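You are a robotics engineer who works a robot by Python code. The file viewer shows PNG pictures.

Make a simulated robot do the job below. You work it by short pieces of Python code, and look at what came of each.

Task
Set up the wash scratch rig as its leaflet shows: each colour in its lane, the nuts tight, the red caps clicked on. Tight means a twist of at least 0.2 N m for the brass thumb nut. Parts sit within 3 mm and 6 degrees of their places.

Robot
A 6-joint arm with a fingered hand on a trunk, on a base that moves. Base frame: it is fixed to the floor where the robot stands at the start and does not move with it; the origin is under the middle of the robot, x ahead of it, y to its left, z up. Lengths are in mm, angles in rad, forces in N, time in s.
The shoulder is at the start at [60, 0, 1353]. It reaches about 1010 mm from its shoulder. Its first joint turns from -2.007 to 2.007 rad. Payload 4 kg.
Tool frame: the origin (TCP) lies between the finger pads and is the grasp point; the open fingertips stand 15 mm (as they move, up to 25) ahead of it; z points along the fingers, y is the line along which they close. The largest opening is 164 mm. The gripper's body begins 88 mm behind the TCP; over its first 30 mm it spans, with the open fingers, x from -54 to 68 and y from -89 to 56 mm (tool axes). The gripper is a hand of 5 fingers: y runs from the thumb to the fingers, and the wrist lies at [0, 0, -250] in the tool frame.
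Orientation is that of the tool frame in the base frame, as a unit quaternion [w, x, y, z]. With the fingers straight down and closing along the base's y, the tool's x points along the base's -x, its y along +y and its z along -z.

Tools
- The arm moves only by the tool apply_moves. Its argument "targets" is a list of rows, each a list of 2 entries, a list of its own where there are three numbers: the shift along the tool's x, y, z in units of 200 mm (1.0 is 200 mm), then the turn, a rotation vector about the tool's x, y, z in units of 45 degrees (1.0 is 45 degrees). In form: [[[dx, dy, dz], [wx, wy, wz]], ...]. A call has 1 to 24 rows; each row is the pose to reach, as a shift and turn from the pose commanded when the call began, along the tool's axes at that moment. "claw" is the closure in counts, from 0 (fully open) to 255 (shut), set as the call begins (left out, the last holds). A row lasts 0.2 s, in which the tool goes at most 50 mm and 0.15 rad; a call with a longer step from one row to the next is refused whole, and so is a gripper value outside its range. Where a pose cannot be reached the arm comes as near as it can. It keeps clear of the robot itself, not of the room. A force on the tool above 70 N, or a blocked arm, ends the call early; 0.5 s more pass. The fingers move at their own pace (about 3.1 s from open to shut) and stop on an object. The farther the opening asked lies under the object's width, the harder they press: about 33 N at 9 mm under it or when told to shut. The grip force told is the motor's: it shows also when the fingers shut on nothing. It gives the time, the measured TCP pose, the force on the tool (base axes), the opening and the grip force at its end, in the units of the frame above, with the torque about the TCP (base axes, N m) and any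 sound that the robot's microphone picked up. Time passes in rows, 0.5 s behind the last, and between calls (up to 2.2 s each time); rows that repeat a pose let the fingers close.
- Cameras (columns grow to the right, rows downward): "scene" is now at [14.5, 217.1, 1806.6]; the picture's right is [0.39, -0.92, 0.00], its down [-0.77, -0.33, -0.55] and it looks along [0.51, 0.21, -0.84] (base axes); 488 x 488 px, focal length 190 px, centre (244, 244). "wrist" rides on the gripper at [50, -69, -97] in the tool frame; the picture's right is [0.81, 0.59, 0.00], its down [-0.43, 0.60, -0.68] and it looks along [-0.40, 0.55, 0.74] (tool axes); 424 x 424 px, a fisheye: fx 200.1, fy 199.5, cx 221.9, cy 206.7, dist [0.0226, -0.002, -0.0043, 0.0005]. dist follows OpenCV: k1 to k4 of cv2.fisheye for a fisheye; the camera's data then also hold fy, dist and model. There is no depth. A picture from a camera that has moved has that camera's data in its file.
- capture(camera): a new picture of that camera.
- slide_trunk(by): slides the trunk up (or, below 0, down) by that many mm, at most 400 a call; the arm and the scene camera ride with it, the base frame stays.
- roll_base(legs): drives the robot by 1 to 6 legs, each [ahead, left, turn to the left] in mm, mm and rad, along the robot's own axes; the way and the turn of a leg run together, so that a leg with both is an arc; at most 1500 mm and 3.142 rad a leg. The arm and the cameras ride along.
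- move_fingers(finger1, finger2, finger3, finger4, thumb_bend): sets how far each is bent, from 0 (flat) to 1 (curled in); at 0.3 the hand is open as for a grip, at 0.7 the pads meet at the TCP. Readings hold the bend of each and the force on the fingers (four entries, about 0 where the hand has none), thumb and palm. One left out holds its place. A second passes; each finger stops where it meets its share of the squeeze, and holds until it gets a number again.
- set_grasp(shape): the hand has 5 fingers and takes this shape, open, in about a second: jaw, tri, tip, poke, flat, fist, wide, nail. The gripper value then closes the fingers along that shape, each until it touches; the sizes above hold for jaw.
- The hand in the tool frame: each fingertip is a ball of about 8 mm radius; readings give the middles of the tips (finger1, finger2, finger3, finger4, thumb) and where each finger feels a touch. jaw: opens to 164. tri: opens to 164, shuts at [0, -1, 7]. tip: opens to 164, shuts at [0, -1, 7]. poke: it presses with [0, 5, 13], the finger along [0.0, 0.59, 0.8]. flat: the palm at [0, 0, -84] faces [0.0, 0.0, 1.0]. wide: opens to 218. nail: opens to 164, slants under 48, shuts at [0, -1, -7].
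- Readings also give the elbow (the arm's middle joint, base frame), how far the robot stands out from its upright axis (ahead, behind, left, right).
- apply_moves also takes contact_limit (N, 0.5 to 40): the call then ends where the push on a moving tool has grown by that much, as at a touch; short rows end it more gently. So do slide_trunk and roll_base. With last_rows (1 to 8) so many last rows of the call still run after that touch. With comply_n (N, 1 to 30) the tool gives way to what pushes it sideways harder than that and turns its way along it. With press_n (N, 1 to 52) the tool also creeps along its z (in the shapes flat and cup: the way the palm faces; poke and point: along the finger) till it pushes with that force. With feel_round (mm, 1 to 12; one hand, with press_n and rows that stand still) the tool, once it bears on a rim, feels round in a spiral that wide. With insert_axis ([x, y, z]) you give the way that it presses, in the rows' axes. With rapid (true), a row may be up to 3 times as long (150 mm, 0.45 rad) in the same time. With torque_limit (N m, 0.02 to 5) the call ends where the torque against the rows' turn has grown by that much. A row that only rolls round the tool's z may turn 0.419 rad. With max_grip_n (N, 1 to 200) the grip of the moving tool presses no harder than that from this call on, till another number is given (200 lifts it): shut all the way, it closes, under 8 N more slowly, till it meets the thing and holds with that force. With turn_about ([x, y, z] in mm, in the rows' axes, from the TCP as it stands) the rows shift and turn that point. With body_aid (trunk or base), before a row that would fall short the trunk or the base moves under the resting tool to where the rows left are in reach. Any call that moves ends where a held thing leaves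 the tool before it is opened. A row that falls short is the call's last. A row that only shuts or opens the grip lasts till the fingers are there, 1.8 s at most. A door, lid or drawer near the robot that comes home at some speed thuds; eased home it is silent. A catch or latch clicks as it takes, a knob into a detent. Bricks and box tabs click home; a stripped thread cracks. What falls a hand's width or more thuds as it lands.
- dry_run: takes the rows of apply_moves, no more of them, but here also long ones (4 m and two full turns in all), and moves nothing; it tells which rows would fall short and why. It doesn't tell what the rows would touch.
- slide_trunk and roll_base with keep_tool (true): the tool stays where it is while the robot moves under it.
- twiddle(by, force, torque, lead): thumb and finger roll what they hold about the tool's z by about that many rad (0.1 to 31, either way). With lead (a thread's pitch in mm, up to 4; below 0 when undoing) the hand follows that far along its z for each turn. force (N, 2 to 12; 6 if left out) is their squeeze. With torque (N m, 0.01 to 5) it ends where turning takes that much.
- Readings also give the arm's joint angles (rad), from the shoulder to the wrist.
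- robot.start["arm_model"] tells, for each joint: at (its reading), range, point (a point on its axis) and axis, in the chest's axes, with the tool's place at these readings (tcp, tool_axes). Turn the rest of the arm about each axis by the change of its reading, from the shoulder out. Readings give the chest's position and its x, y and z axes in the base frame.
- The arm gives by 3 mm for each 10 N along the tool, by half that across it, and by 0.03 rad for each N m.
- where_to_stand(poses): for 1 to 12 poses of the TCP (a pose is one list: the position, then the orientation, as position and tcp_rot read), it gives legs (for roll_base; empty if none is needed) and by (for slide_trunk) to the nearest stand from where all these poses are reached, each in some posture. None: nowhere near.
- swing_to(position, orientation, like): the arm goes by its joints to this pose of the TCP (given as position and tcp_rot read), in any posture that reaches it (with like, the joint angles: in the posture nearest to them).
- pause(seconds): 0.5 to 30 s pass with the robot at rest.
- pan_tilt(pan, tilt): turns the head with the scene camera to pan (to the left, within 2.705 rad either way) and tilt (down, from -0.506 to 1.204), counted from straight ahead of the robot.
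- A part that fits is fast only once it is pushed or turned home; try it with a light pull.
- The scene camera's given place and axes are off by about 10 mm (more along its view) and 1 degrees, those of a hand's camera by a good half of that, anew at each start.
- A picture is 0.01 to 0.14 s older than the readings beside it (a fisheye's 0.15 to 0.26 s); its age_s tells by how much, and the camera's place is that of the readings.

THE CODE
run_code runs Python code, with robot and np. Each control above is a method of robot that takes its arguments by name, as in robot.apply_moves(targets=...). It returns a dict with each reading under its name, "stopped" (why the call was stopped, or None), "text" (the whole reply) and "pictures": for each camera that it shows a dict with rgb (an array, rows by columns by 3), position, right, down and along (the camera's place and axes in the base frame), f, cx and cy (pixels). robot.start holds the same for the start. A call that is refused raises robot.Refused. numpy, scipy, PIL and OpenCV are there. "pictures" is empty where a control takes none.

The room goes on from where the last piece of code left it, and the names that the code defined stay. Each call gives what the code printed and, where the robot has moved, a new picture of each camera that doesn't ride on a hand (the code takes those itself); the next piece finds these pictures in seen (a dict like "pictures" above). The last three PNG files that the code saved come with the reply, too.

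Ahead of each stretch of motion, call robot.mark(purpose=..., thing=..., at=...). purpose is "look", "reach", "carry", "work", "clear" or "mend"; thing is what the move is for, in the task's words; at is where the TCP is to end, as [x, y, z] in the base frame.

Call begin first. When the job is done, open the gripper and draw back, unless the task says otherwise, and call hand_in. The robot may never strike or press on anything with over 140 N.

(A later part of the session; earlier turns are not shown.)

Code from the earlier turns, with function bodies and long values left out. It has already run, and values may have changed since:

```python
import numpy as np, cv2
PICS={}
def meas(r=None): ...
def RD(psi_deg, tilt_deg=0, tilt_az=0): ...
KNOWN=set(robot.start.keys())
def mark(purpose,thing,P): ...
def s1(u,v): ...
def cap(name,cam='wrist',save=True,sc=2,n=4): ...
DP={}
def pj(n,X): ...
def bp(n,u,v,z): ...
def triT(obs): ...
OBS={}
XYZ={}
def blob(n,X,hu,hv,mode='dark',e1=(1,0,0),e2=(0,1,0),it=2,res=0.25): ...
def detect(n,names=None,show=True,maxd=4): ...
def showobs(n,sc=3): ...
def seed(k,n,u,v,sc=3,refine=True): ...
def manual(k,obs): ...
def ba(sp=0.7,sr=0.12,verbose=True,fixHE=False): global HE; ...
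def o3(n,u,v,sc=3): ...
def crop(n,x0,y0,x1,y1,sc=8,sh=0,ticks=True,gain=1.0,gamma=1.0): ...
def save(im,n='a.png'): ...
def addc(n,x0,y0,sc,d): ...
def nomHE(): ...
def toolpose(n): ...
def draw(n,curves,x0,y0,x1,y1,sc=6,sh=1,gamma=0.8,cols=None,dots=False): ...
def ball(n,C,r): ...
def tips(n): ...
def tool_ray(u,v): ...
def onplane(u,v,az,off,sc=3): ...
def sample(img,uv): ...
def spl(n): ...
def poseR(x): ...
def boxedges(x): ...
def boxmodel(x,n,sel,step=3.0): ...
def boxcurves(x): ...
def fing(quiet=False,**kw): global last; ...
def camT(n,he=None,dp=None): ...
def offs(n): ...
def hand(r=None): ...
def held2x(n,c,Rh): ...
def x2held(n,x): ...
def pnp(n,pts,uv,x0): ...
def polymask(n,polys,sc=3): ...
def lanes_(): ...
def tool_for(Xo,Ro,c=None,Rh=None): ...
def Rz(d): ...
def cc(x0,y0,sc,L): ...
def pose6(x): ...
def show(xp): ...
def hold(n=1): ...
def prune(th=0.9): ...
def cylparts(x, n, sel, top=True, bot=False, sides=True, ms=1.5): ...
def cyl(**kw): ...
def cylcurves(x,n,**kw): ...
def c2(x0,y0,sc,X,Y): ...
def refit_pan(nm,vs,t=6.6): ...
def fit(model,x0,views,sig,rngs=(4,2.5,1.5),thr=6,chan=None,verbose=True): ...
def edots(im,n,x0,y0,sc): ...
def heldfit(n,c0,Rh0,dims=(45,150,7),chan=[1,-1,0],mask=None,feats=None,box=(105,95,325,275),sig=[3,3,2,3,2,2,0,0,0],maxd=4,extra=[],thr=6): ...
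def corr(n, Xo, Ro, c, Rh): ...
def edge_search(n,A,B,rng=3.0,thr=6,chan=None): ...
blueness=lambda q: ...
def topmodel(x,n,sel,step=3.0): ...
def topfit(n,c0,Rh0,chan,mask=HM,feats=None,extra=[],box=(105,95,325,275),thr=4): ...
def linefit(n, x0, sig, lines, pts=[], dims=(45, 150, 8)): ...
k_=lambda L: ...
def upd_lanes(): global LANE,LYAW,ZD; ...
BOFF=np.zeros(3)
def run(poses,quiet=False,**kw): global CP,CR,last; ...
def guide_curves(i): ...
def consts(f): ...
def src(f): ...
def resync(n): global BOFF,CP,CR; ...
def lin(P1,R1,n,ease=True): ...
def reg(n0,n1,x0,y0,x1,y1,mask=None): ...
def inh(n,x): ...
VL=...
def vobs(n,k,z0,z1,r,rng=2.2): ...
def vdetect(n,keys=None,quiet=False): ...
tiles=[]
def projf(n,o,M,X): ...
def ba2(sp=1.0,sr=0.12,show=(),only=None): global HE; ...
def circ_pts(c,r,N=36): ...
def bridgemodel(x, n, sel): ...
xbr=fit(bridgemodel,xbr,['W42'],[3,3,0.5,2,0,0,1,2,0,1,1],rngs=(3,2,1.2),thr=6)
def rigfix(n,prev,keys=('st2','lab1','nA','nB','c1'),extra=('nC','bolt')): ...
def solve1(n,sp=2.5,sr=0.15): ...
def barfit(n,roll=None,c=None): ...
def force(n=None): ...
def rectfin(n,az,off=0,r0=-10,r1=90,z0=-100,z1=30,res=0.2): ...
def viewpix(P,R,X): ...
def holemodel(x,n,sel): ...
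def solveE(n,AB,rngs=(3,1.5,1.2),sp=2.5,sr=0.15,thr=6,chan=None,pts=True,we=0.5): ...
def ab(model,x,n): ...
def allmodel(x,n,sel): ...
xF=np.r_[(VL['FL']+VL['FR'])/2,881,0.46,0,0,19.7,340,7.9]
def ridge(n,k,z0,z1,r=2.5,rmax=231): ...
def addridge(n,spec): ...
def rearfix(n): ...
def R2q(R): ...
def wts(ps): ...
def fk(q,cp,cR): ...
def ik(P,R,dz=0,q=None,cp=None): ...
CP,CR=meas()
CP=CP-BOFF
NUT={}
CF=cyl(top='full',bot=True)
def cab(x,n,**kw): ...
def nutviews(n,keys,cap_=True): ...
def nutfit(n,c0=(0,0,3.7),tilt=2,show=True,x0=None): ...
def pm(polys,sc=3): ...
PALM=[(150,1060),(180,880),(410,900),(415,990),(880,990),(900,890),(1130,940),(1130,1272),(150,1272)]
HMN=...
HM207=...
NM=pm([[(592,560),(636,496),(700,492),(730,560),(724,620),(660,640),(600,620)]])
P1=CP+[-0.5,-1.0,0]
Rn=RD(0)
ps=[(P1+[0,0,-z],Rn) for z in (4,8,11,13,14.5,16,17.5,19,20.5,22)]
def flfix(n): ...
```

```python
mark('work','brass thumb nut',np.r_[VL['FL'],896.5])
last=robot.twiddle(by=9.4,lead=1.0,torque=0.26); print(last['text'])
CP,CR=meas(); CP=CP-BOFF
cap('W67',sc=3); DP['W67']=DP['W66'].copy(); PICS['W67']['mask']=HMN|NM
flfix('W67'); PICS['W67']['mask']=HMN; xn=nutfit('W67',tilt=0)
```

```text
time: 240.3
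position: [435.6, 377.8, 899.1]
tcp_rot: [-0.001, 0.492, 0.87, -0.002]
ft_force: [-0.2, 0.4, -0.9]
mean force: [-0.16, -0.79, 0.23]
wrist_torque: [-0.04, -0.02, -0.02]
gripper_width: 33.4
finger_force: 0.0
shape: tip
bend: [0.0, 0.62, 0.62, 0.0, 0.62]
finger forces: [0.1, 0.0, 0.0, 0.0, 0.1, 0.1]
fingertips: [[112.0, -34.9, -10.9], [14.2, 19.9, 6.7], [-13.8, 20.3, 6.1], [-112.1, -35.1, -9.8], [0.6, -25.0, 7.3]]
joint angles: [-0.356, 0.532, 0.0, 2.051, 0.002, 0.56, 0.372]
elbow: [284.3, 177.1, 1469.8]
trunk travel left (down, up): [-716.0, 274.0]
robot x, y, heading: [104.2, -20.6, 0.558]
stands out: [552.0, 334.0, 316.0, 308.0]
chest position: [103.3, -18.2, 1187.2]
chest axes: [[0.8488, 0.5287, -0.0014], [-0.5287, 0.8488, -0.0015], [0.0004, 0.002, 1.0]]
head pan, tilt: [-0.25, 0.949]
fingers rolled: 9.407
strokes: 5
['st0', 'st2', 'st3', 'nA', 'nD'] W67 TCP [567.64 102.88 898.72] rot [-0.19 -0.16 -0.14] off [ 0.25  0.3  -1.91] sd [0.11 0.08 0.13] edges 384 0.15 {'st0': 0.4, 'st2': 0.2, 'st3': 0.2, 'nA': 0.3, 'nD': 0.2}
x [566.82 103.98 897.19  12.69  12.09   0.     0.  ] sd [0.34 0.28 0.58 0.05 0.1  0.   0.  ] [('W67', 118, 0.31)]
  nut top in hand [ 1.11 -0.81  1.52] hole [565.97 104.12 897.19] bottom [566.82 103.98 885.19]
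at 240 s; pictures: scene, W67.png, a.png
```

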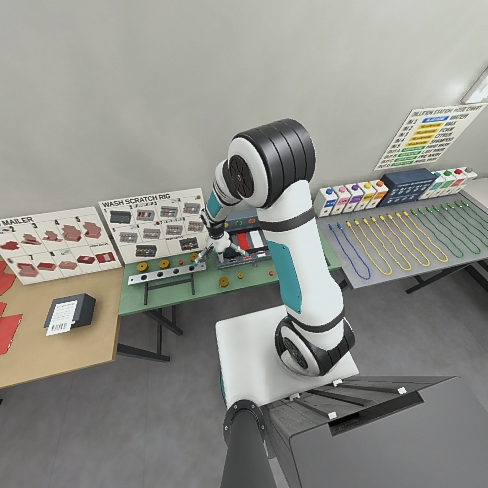

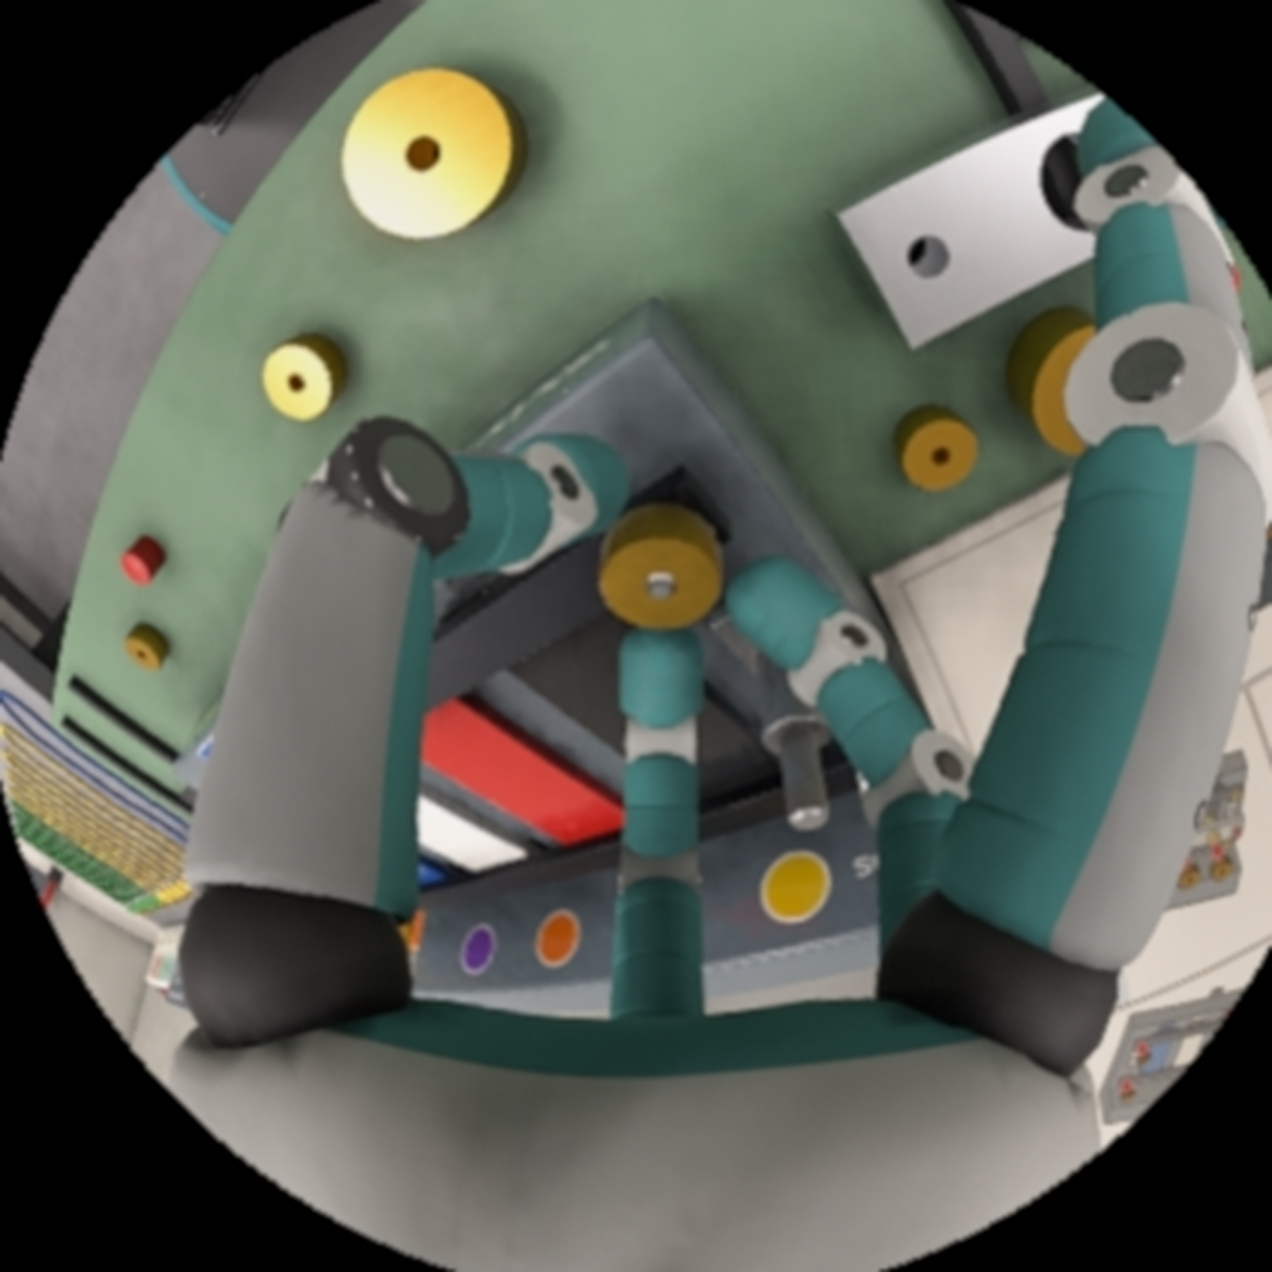

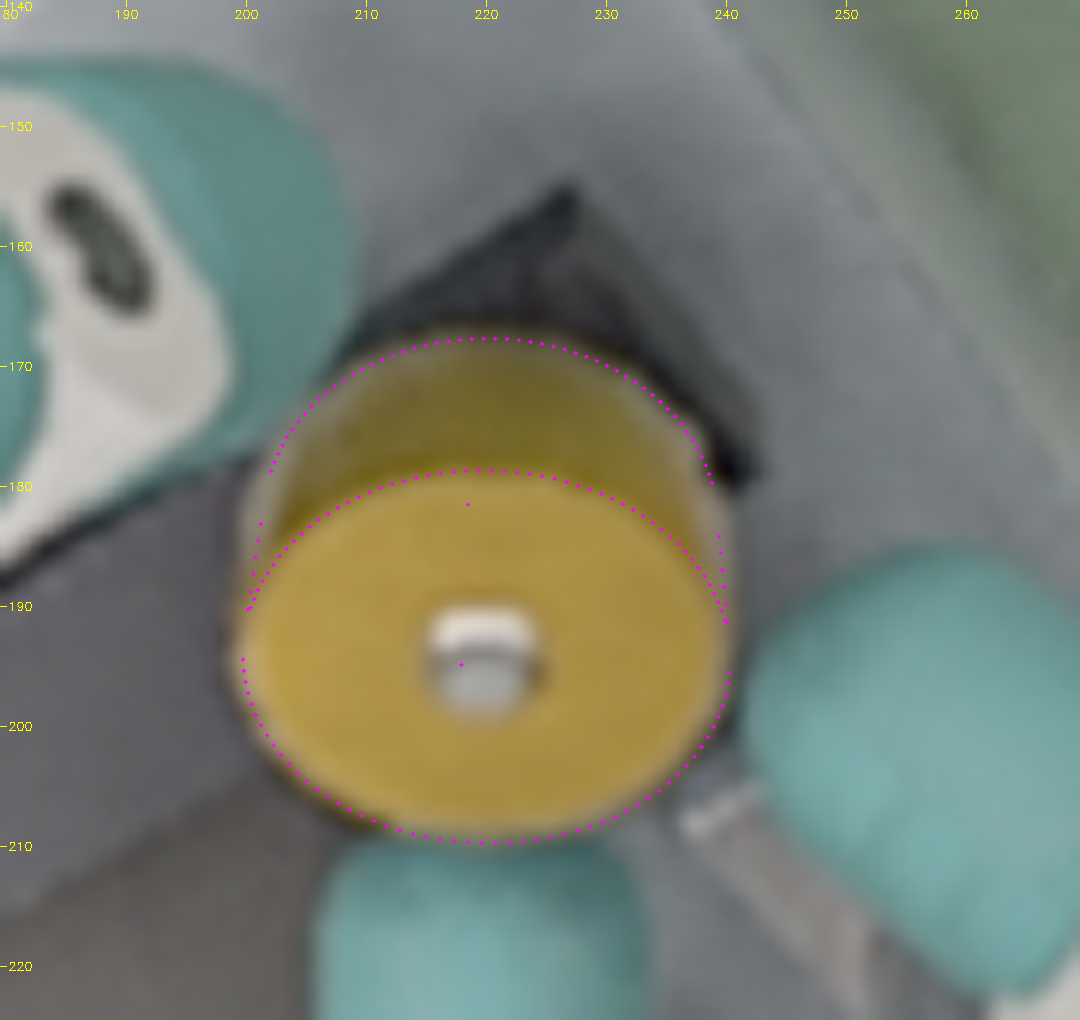

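```python
t0=last['time']
last=robot.twiddle(by=6.3,lead=1.1); print(last['time']-t0,[l for l in last['text'].split('\n') if l.split(':')[0] in('fingers rolled','strokes','joint angles','fingertips','mean force','position','tcp_rot') or l.split(':')[0] not in KNOWN],last['stopped'])
CP,CR=meas(); CP=CP-BOFF
cap('W68',sc=3,save=False); DP['W68']=DP['W67'].copy(); PICS['W68']['mask']=HM207|NM
flfix('W68'); PICS['W68']['mask']=HM207; xn=nutfit('W68',tilt=0)
```

```text
54.599999999999966 ['position: [436.0, 376.4, 897.9]', 'tcp_rot: [-0.003, 1.0, -0.01, -0.003]', 'mean force: [0.28, -0.25, 0.14]', 'fingertips: [[111.9, -37.1, -10.7], [27.4, 38.5, 6.3], [-27.5, 40.3, 7.4], [-112.8, -37.3, -10.8], [0.2, -48.3, 6.8]]', 'joint angles: [-0.351, 0.532, 0.0, 2.056, 0.017, 0.55, 2.484]', 'fingers rolled: 6.301', 'strokes: 5'] None
['nD'] W68 TCP [567.11 101.47 897.75] rot [ 0.24 -0.04 -0.02] off [ 0.08  0.3  -1.68] sd [0.19 0.22 0.22] edges 151 0.17 {'nD': 0.2}
x [568.57 102.45 895.72  12.69  12.09   0.     0.  ] sd [0.49 0.16 0.73 0.05 0.1  0.   0.  ] [('W68', 94, 0.2)]
  nut top in hand [ 0.74 -1.58  2.04] hole [567.82 102.14 895.72] bottom [568.57 102.45 883.72]
at 295 s; pictures: scene, a.png
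```

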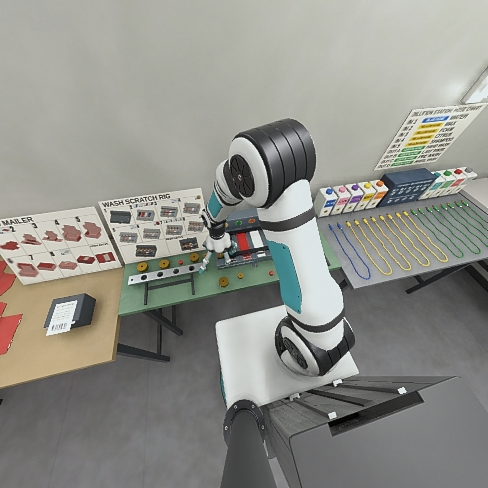

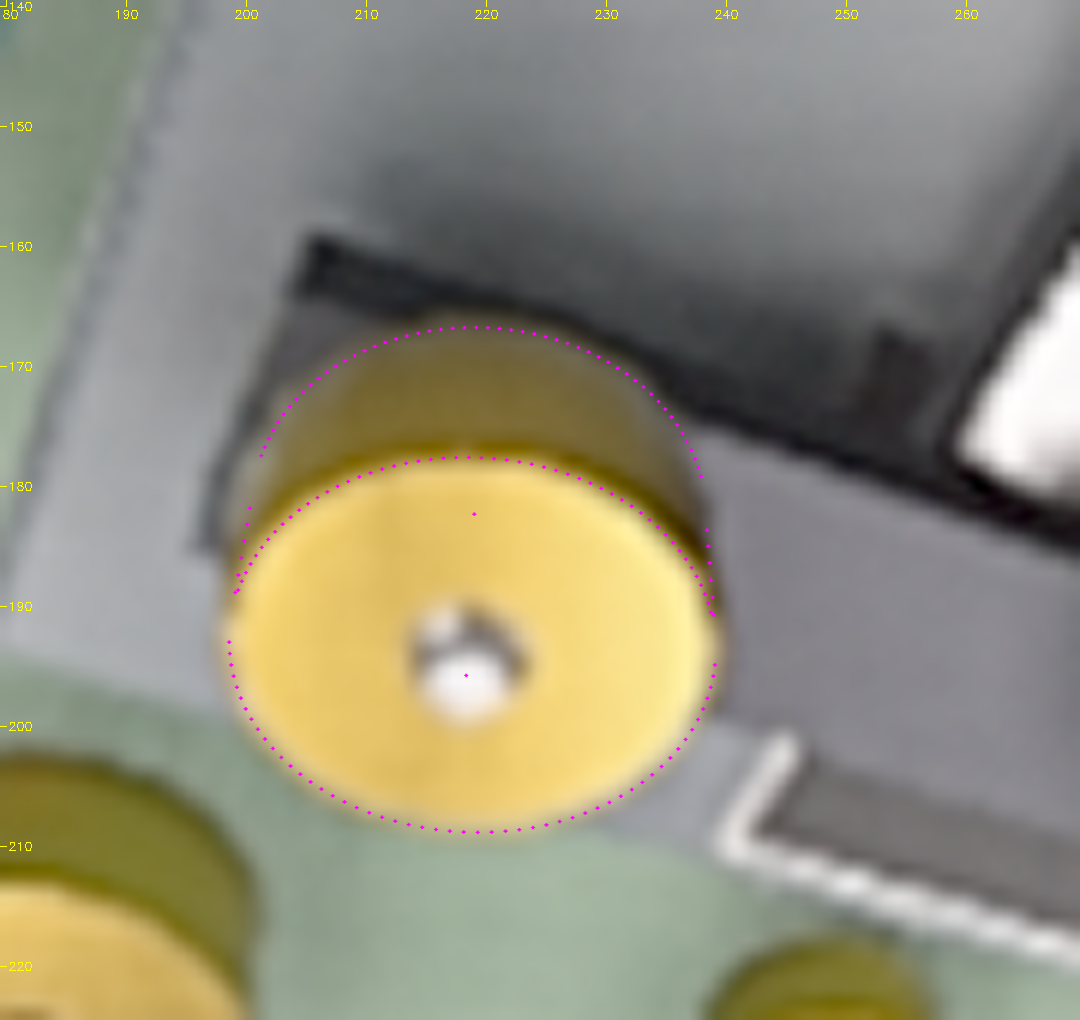

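```python
print(last['text'])
save(draw('W68',boxcurves(xF)+[np.array([[*VL[k],870],[*VL[k],925.4]]) for k in ['PL']],0,0,424,424,sc=3),'a.png')
```

```text
time: 294.9
position: [436.0, 376.4, 897.9]
tcp_rot: [-0.003, 1.0, -0.01, -0.003]
ft_force: [-0.1, -0.2, -0.4]
mean force: [0.28, -0.25, 0.14]
wrist_torque: [0.03, -0.04, -0.02]
gripper_width: 79.3
finger_force: 0.1
shape: tip
bend: [0.0, 0.5, 0.5, 0.0, 0.51]
finger forces: [0.0, 0.0, 0.0, 0.0, 0.0, 0.0]
fingertips: [[111.9, -37.1, -10.7], [27.4, 38.5, 6.3], [-27.5, 40.3, 7.4], [-112.8, -37.3, -10.8], [0.2, -48.3, 6.8]]
joint angles: [-0.351, 0.532, 0.0, 2.056, 0.017, 0.55, 2.484]
elbow: [285.7, 179.5, 1471.1]
trunk travel left (down, up): [-716.0, 274.0]
robot x, y, heading: [104.2, -20.6, 0.558]
stands out: [618.0, 334.0, 316.0, 308.0]
chest position: [103.3, -18.2, 1187.2]
chest axes: [[0.8488, 0.5287, -0.0014], [-0.5287, 0.8488, -0.0015], [0.0004, 0.002, 1.0]]
head pan, tilt: [-0.25, 0.949]
fingers rolled: 6.301
strokes: 5
at 295 s; pictures: a.png
```

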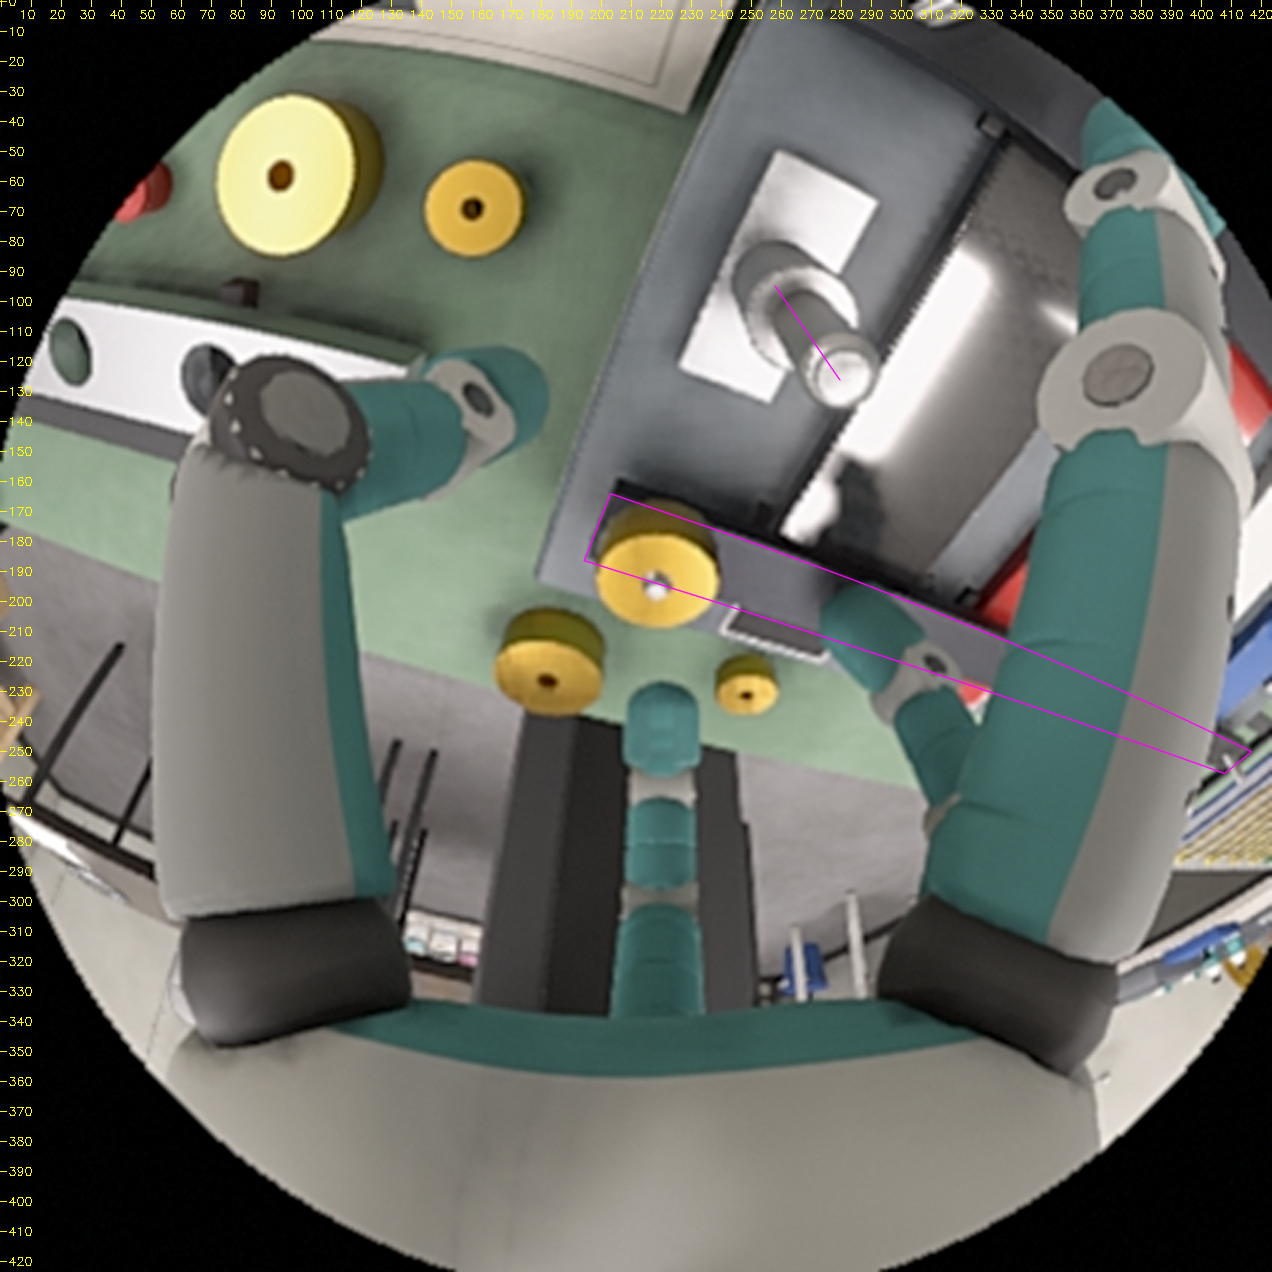

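```python
PICS['W68']['mask']=pm([[(150,900),(160,480),(220,380),(330,350),(520,340),(555,410),(470,490),(350,530),(400,900)],[(1055,90),(1200,130),(1260,330),(1272,500),(1230,600),(1170,930),(880,930),(1030,480),(1025,380)],[(615,675),(705,675),(705,1000),(605,1000)],[(815,580),(890,575),(1000,720),(930,800)],PALM])
for k,uv in (('nD',(472,208)),('w1',(281,175)),('nC',(746,695)),('w4',(547,681))): seed(k,'W68',*uv,refine=False)
for n,uv in (('W67',(423,154)),('W64',(443,150))): seed('w4',n,*uv,refine=False)
for n,uv in (('W67',(296,382)),('W64',(317,367))): seed('nC',n,*uv,refine=False)
XYZ['w4']=triT(list(OBS['w4'].items()))[0]; print(XYZ['w4'])
solveE('W68',[ab(bridgemodel,xbr,'W68'),cab(NUT['nC'],'W68',top='full',bot=True)],rngs=(3,2,1.2))
tiles=[crop(n,208,182,232,206,sc=16,gamma=0.8) for n in('W66','W67','W68')]
save(np.hstack(tiles),'a.png')
for n in ('W66','W67','W68'):
    print(n,[fit(CF,np.r_[567.4,103,z,12.85,12,0,0],[n],[0.3,0.3,3,0,0,0,0],rngs=(3,2,1.2),thr=6,verbose=False)[:3] for z in (896,)])
xP=fit(cyl(top='full'),np.r_[VL['PL'],901,8,28],['W68','W67'],[2,2,2,1,0],rngs=(3,2,1.2))
save(draw('W68',cylcurves(xP,'W68',top='full'),230,60,310,150,sc=10,dots=True),'b.png')
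```

```text
Traceback (most recent call last):
  File "code144", line 5, in <module>
    XYZ['w4']=triT(list(OBS['w4'].items()))[0]; print(XYZ['w4'])
              ~~~~^^^^^^^^^^^^^^^^^^^^^^^^^
  File "code12", line 22, in triT
    X,e=tri([(V(n),u,v) for n,u,v in obs]);return RT.T@X,e
                            ^^^^^
ValueError: not enough values to unpack (expected 3, got 2)
at 295 s; pictures: none, as the robot has not moved
```

```python
def trik(k): return triT([(n,*uv) for n,uv in OBS[k].items()])
XYZ['w4']=trik('w4')[0]; print(trik('w4'),list(OBS['w4']))
solveE('W68',[ab(bridgemodel,xbr,'W68'),cab(NUT['nC'],'W68',top='full',bot=True)],rngs=(3,2,1.2))
tiles=[crop(n,208,182,232,206,sc=16,gamma=0.8) for n in('W66','W67','W68')]
save(np.hstack(tiles),'a.png')
for n in ('W66','W67','W68'):
    print(n,[fit(CF,np.r_[567.4,103,z,12.85,12,0,0],[n],[0.3,0.3,3,0,0,0,0],rngs=(3,2,1.2),thr=6,verbose=False)[:3] for z in (896,)])
xP=fit(cyl(top='full'),np.r_[VL['PL'],901,8,28],['W68','W67'],[2,2,2,1,0],rngs=(3,2,1.2))
save(draw('W68',cylcurves(xP,'W68',top='full'),230,60,310,150,sc=10,dots=True),'b.png')
```

```text
(array([461.19, 109.05, 838.77]), [0.2, 0.1, 0.4, 0.3, 0.1]) ['W42', 'W63', 'W68', 'W67', 'W64']
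W68 TCP [567.12 101.39 897.58] rot [ 0.27 -0.02 -0.01] off [ 0.1   0.22 -1.85] sd [0.17 0.19 0.17] edges 243 0.16 {'nD': 0.1, 'w1': 0.2, 'nC': 0.7, 'w4': 0.3}
W66 [array([567.61, 103.37, 897.6 ])]
W67 [array([567.57, 103.39, 896.05])]
W68 [array([567.6 , 102.32, 894.16])]
x [629.38 102.43 898.49   8.78  28.  ] sd [0.06 0.07 0.16 0.04 0.  ] [('W68', 93, 0.2), ('W67', 33, 0.21)]
at 295 s; pictures: a.png, b.png
```

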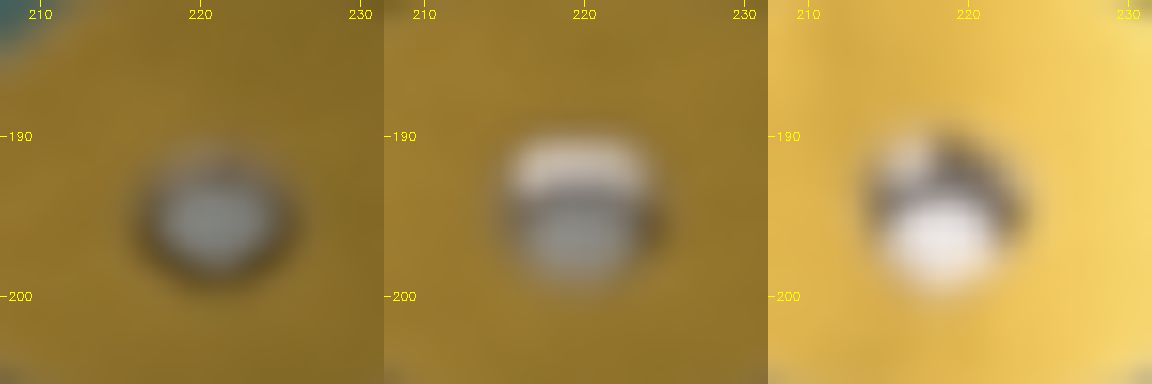

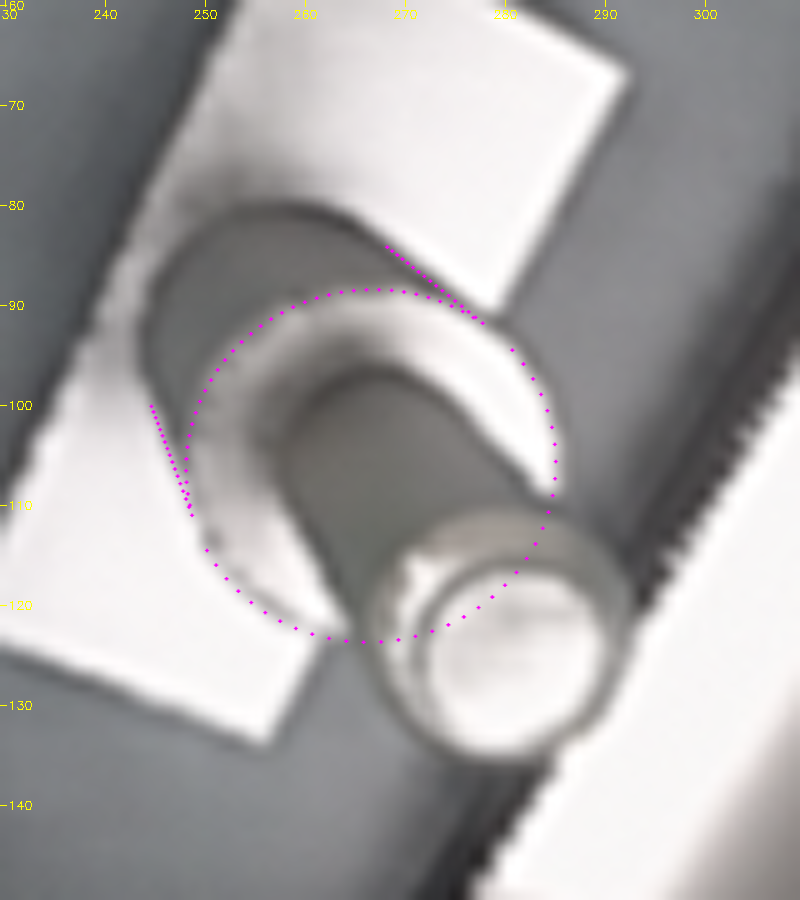

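```python
resync('W68')
def psi_of(R): return np.degrees(np.arctan2(R[1,1],R[0,1]))
print(psi_of(CR))
SFL=np.array([567.5,102.8])
r=run(lin(np.r_[SFL,917],RD(-75),7))
fing(finger1=0.57,finger2=1.0,finger3=1.0,finger4=0.57,thumb_bend=0.18)
cap('W69',sc=3); hand()
```

```text
resync [567.12 101.39 897.58] BOFF [-0.14  0.12  0.32]
-121.81009597221343
Traceback (most recent call last):
  File "code146", line 5, in <module>
    r=run(lin(np.r_[SFL,917],RD(-75),7))
  File "code68", line 9, in run
    r=robot.apply_moves(targets=[row(P,R) for P,R in ch],**kw);last=r;mp,mR=meas(r)
Refused: row 3 steps farther than a row can; nothing moved
at 295 s; pictures: scene
```

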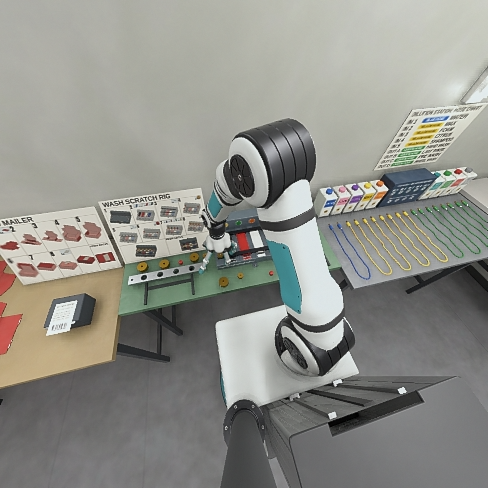

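```python
r=run(lin(np.r_[SFL,917],RD(-75),7,False))
fing(finger1=0.57,finger2=1.0,finger3=1.0,finger4=0.57,thumb_bend=0.18)
cap('W69',sc=3,n=6); hand()
cap('W69',sc=3)
```

```text
t 296.8  pos [568.18 102.55 916.5 ] err [ 0.68 -0.25 -0.5 ] rerr [-0.11  0.02 -0.01] F [-0.02 -0.22  0.5 ] Tq [0.01 0.01 0.  ] w 79.3 gf 0.0
t 298.0 None tips [[96.8, -31.8, 1.3], [17.8, 26.3, 3.4], [-17.6, 26.7, 4.2], [-97.2, -32.0, 1.1], [-0.4, -77.6, 4.2]] bend [0.2, 0.59, 0.59, 0.2, 0.41] ff [0.1, 0.0, 0.0, 0.1, 0.0, 0.0] F [0.39 0.47 0.2 ] w 92.9 gf 0.1 ['mean force: [0.02, -0.1, -0.02]']
tips [[96.8, -31.8, 1.3], [17.8, 26.3, 3.4], [-17.6, 26.7, 4.2], [-97.2, -32.0, 1.1], [-0.4, -77.6, 4.2]] bend [0.2, 0.59, 0.59, 0.2, 0.41] ff [0.1, 0.0, 0.0, 0.1, 0.0, 0.0]
at 298 s; pictures: scene, W69.png
```

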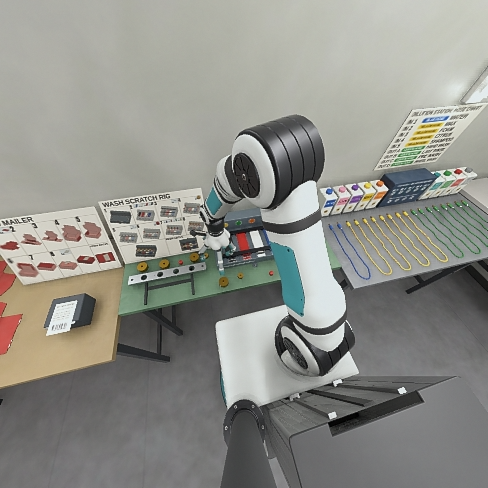

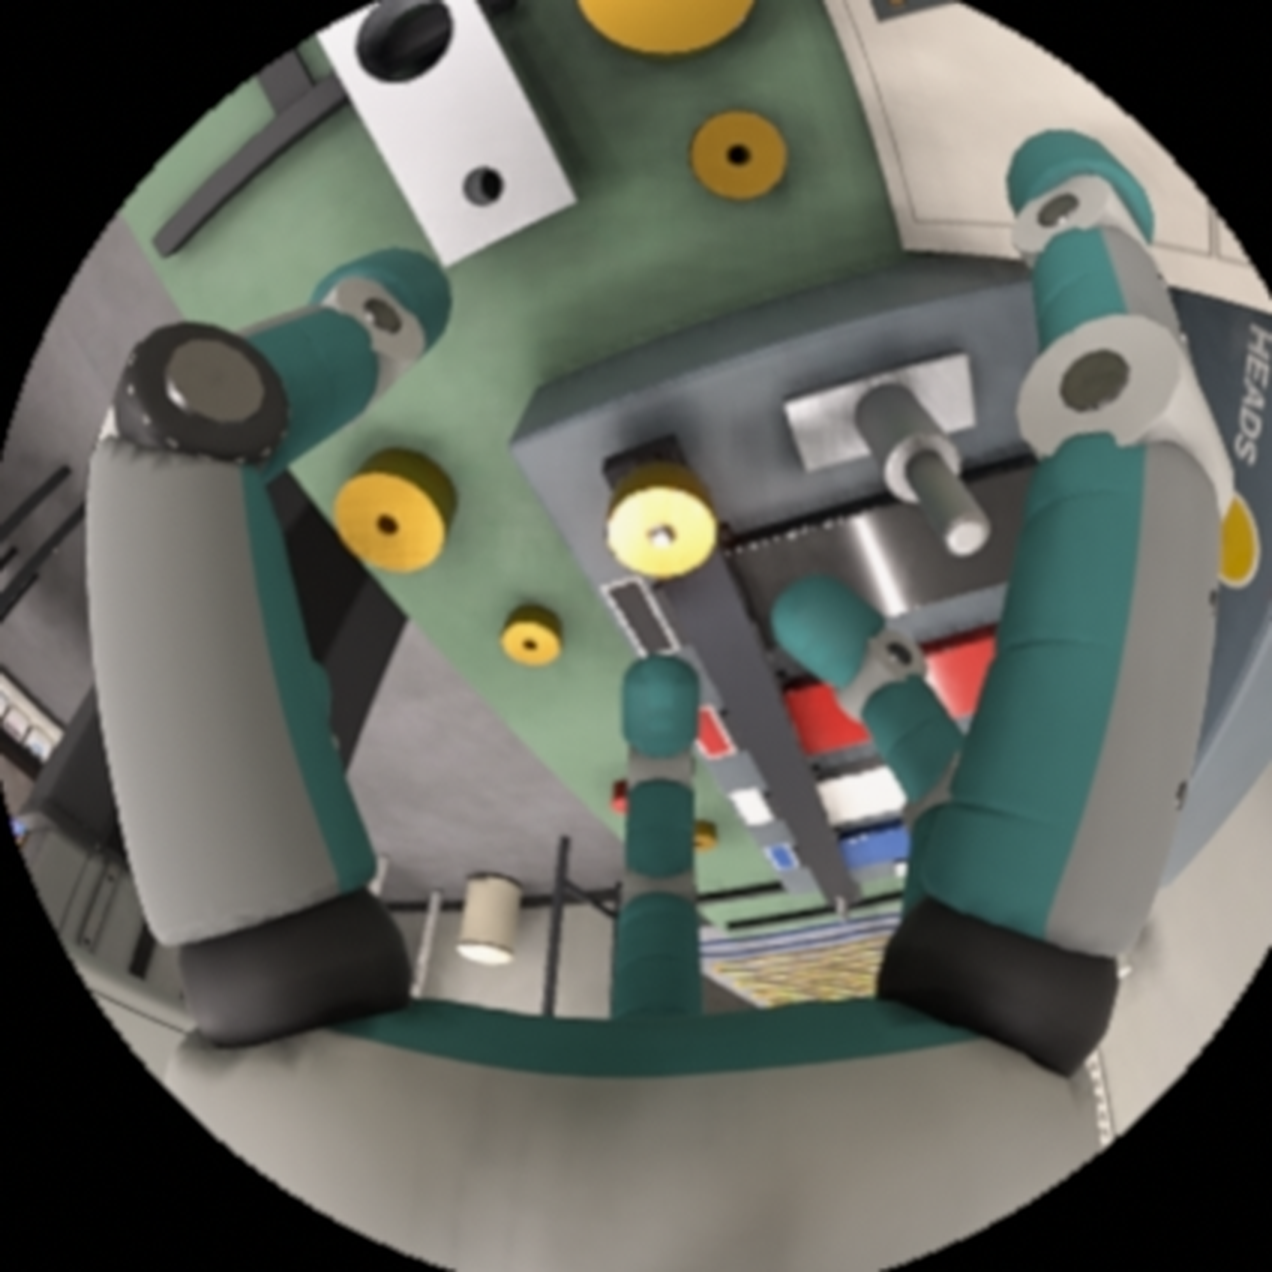

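```python
last=robot.pause(seconds=3); hand()
cap('W70',sc=3)
```

```text
tips [[53.1, -17.0, 13.7], [6.7, 2.4, -13.3], [-3.4, 0.5, -14.0], [-46.8, -14.7, 11.9], [0.1, -103.1, 0.0]] bend [0.46, 0.78, 0.79, 0.48, 0.32] ff [0.0, 0.0, 0.0, 0.0, 0.0, 0.1]
at 301 s; pictures: scene, W70.png
```

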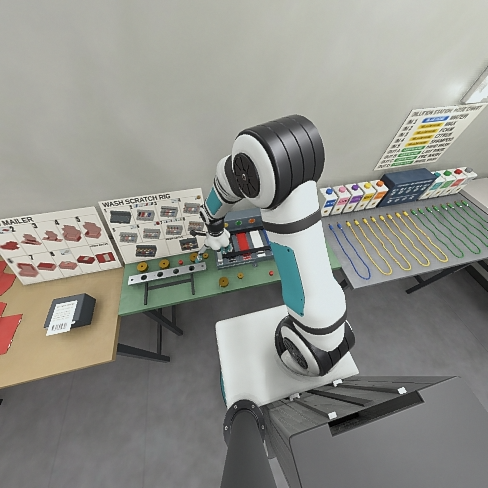

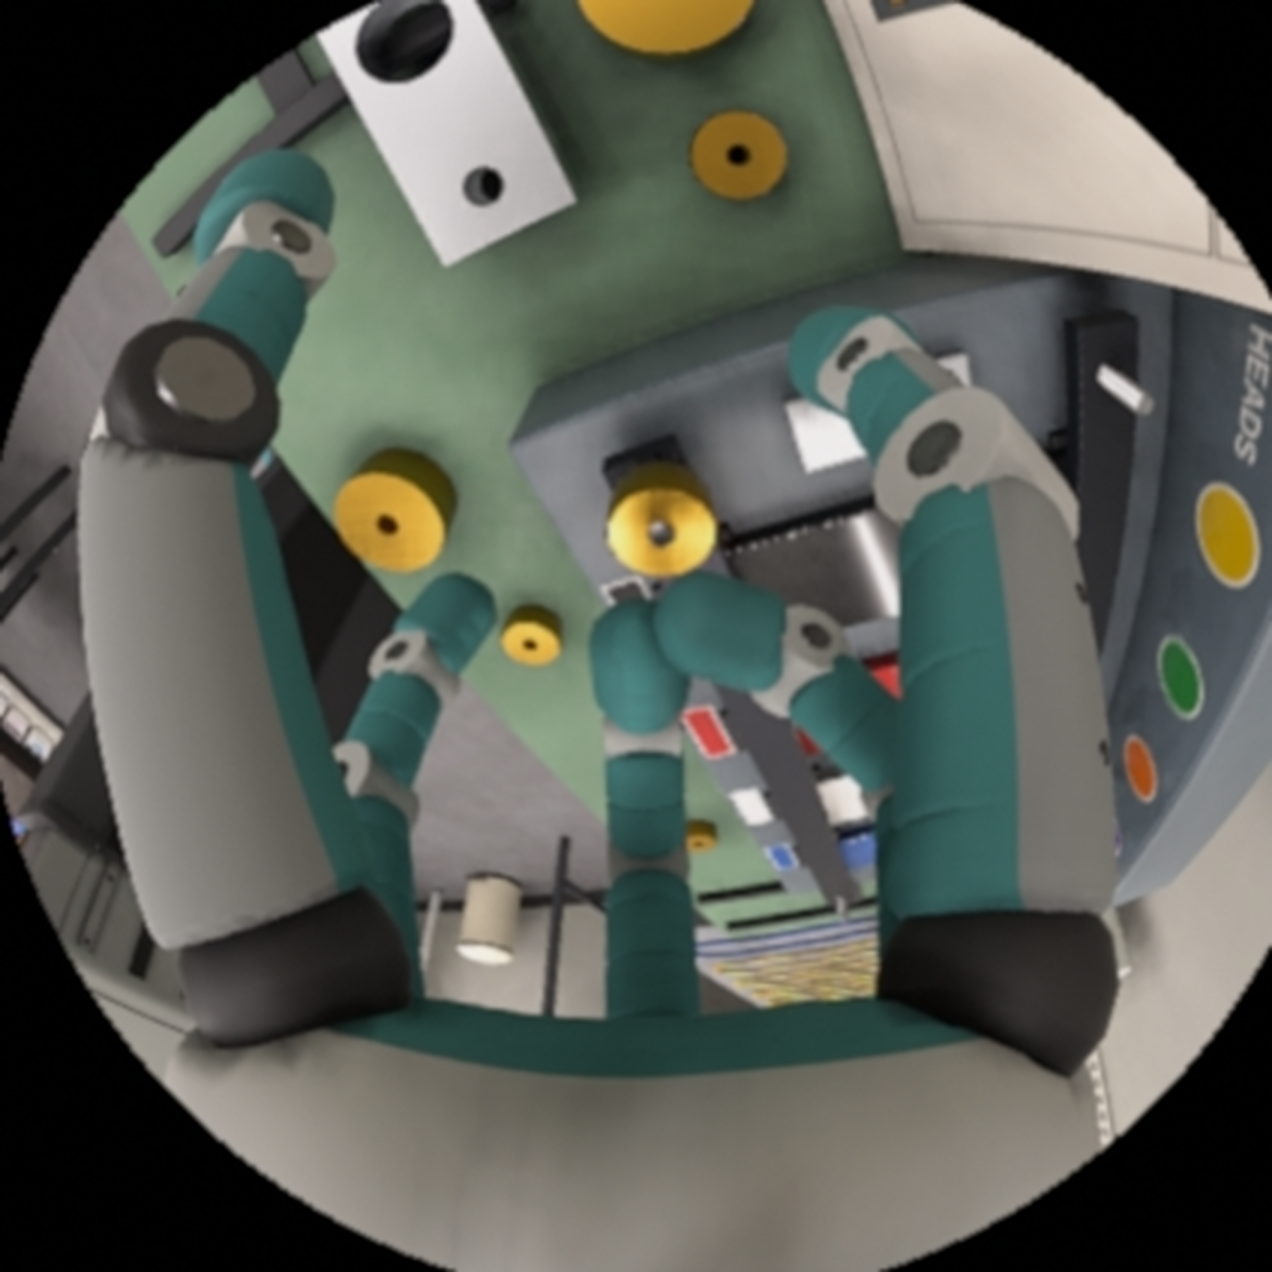

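```python
last=robot.pause(seconds=1.5); hand()
cap('W71',sc=3)
save(np.hstack([rectfin('W71',54,9),rectfin('W71',198,9)]),'a.png')
```

```text
tips [[53.1, -17.0, 13.7], [6.6, 1.0, -15.0], [-4.0, -0.8, -15.7], [-38.1, -12.0, 8.0], [0.4, -111.3, -4.6]] bend [0.46, 0.78, 0.8, 0.54, 0.2] ff [0.1, 0.0, 0.1, 0.0, 0.0, 0.0]
at 302 s; pictures: scene, W71.png, a.png
```

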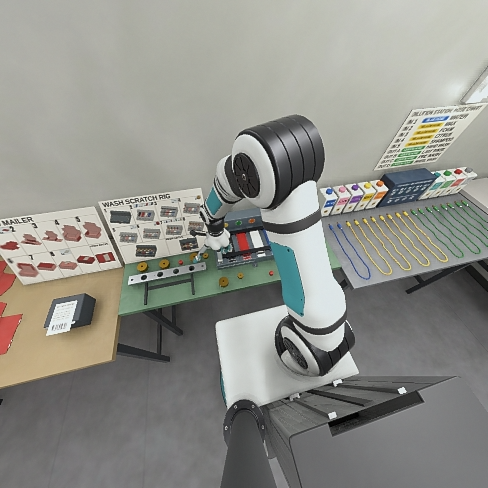

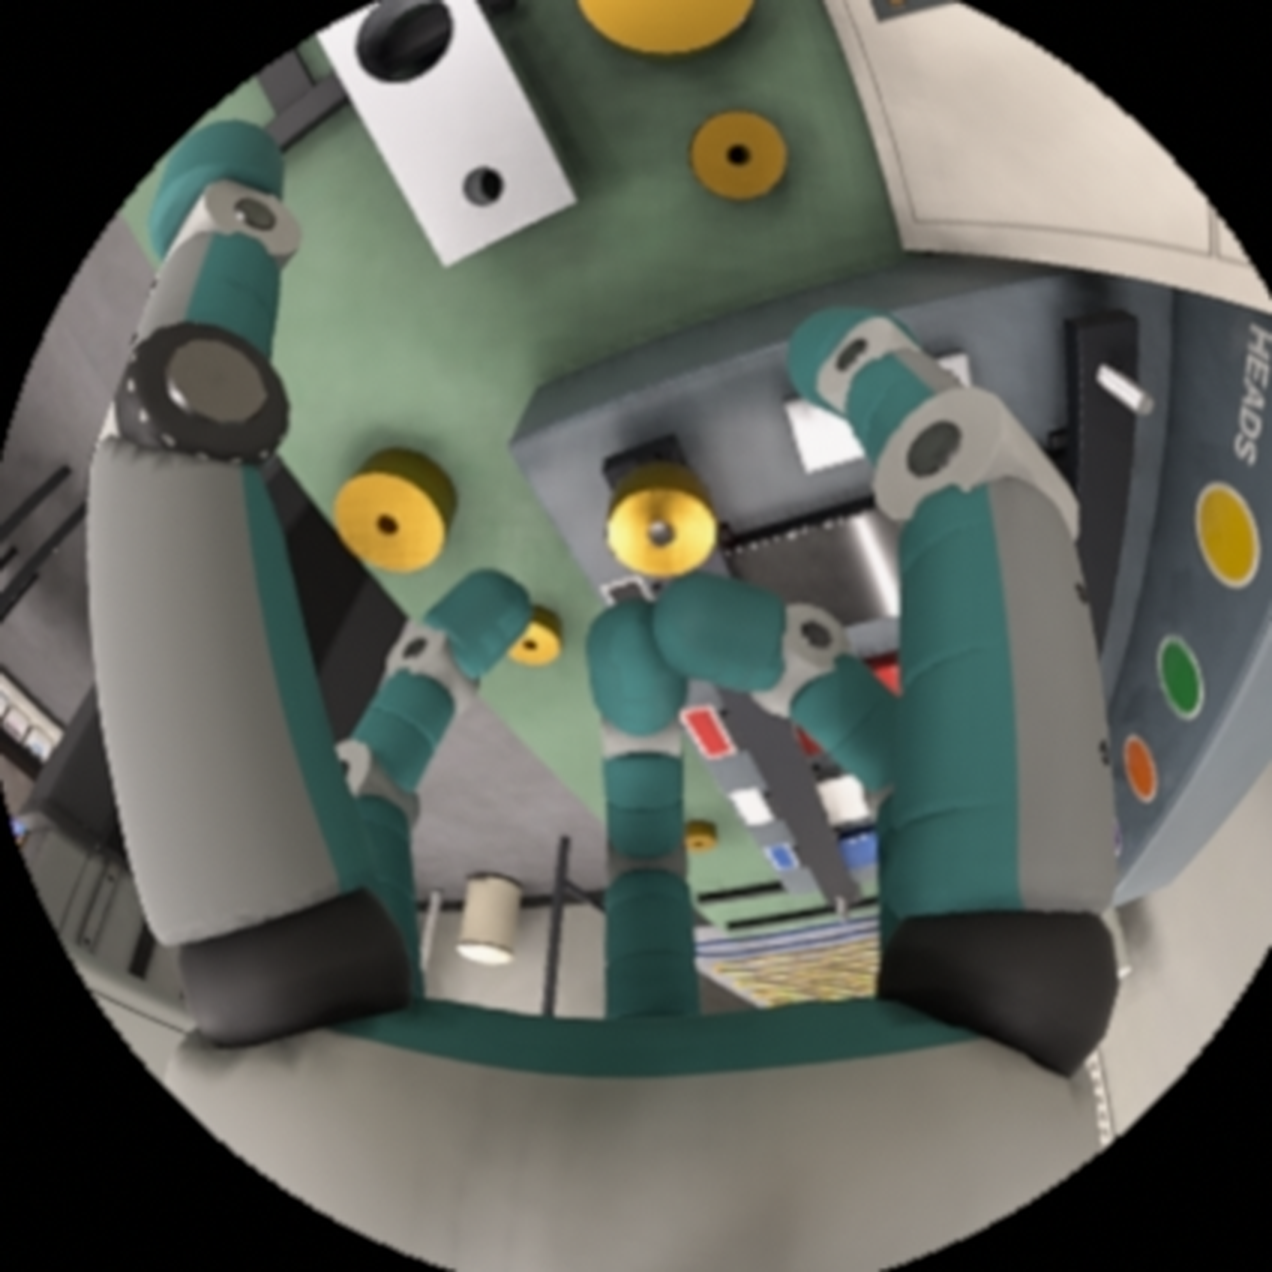

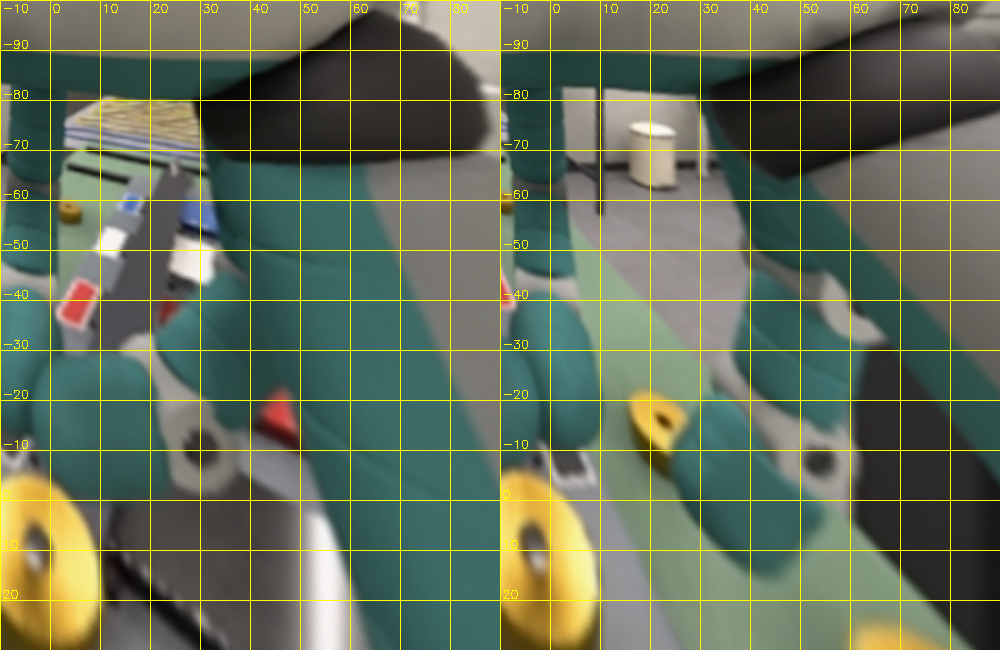

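```python
def rectplane(n,O,ex,ey,x0,x1,y0,y1,res=0.25,gamma=0.6,step=10):
    xx,yy=np.meshgrid(np.arange(x0,x1,res),np.arange(y1,y0,-res))
    X=np.array(O)+xx[...,None]*np.array(ex)+yy[...,None]*np.array(ey)
    uv=pj(n,X.reshape(-1,3)).reshape(*xx.shape,2).astype(np.float32)
    im=cv2.remap(PICS[n]['f32'],uv[...,0],uv[...,1],cv2.INTER_CUBIC); im=(np.clip(im/255,0,1)**gamma*255).astype(np.uint8)
    for x in range(int(np.ceil(x0/step)*step),int(x1),step):
        px=int((x-x0)/res); cv2.line(im,(px,0),(px,8),(255,255,0),1); 
        if x%(2*step)==0: cv2.putText(im,str(x),(px+2,20),0,0.4,(255,255,0),1)
    for y in range(int(np.ceil(y0/step)*step),int(y1),step):
        py=int((y1-y)/res); cv2.line(im,(0,py),(im.shape[1],py),(255,255,0),1) if y%(2*step)==0 else cv2.line(im,(0,py),(10,py),(255,255,0),1); cv2.putText(im,str(y),(12,py-2),0,0.4,(255,255,0),1)
    return im
yw=np.radians(0.46); ev=np.array([-np.sin(yw),np.cos(yw),0]); O=np.array([731.1,-52,0])+52*ev
ims=[rectplane(n,O,ev,(0,0,1),-250,150,880,950,res=0.3) for n in ('W58','W54','W63','W71','W49')]
save(np.vstack(ims),'a.png')
```

```text
at 302 s; pictures: a.png
```

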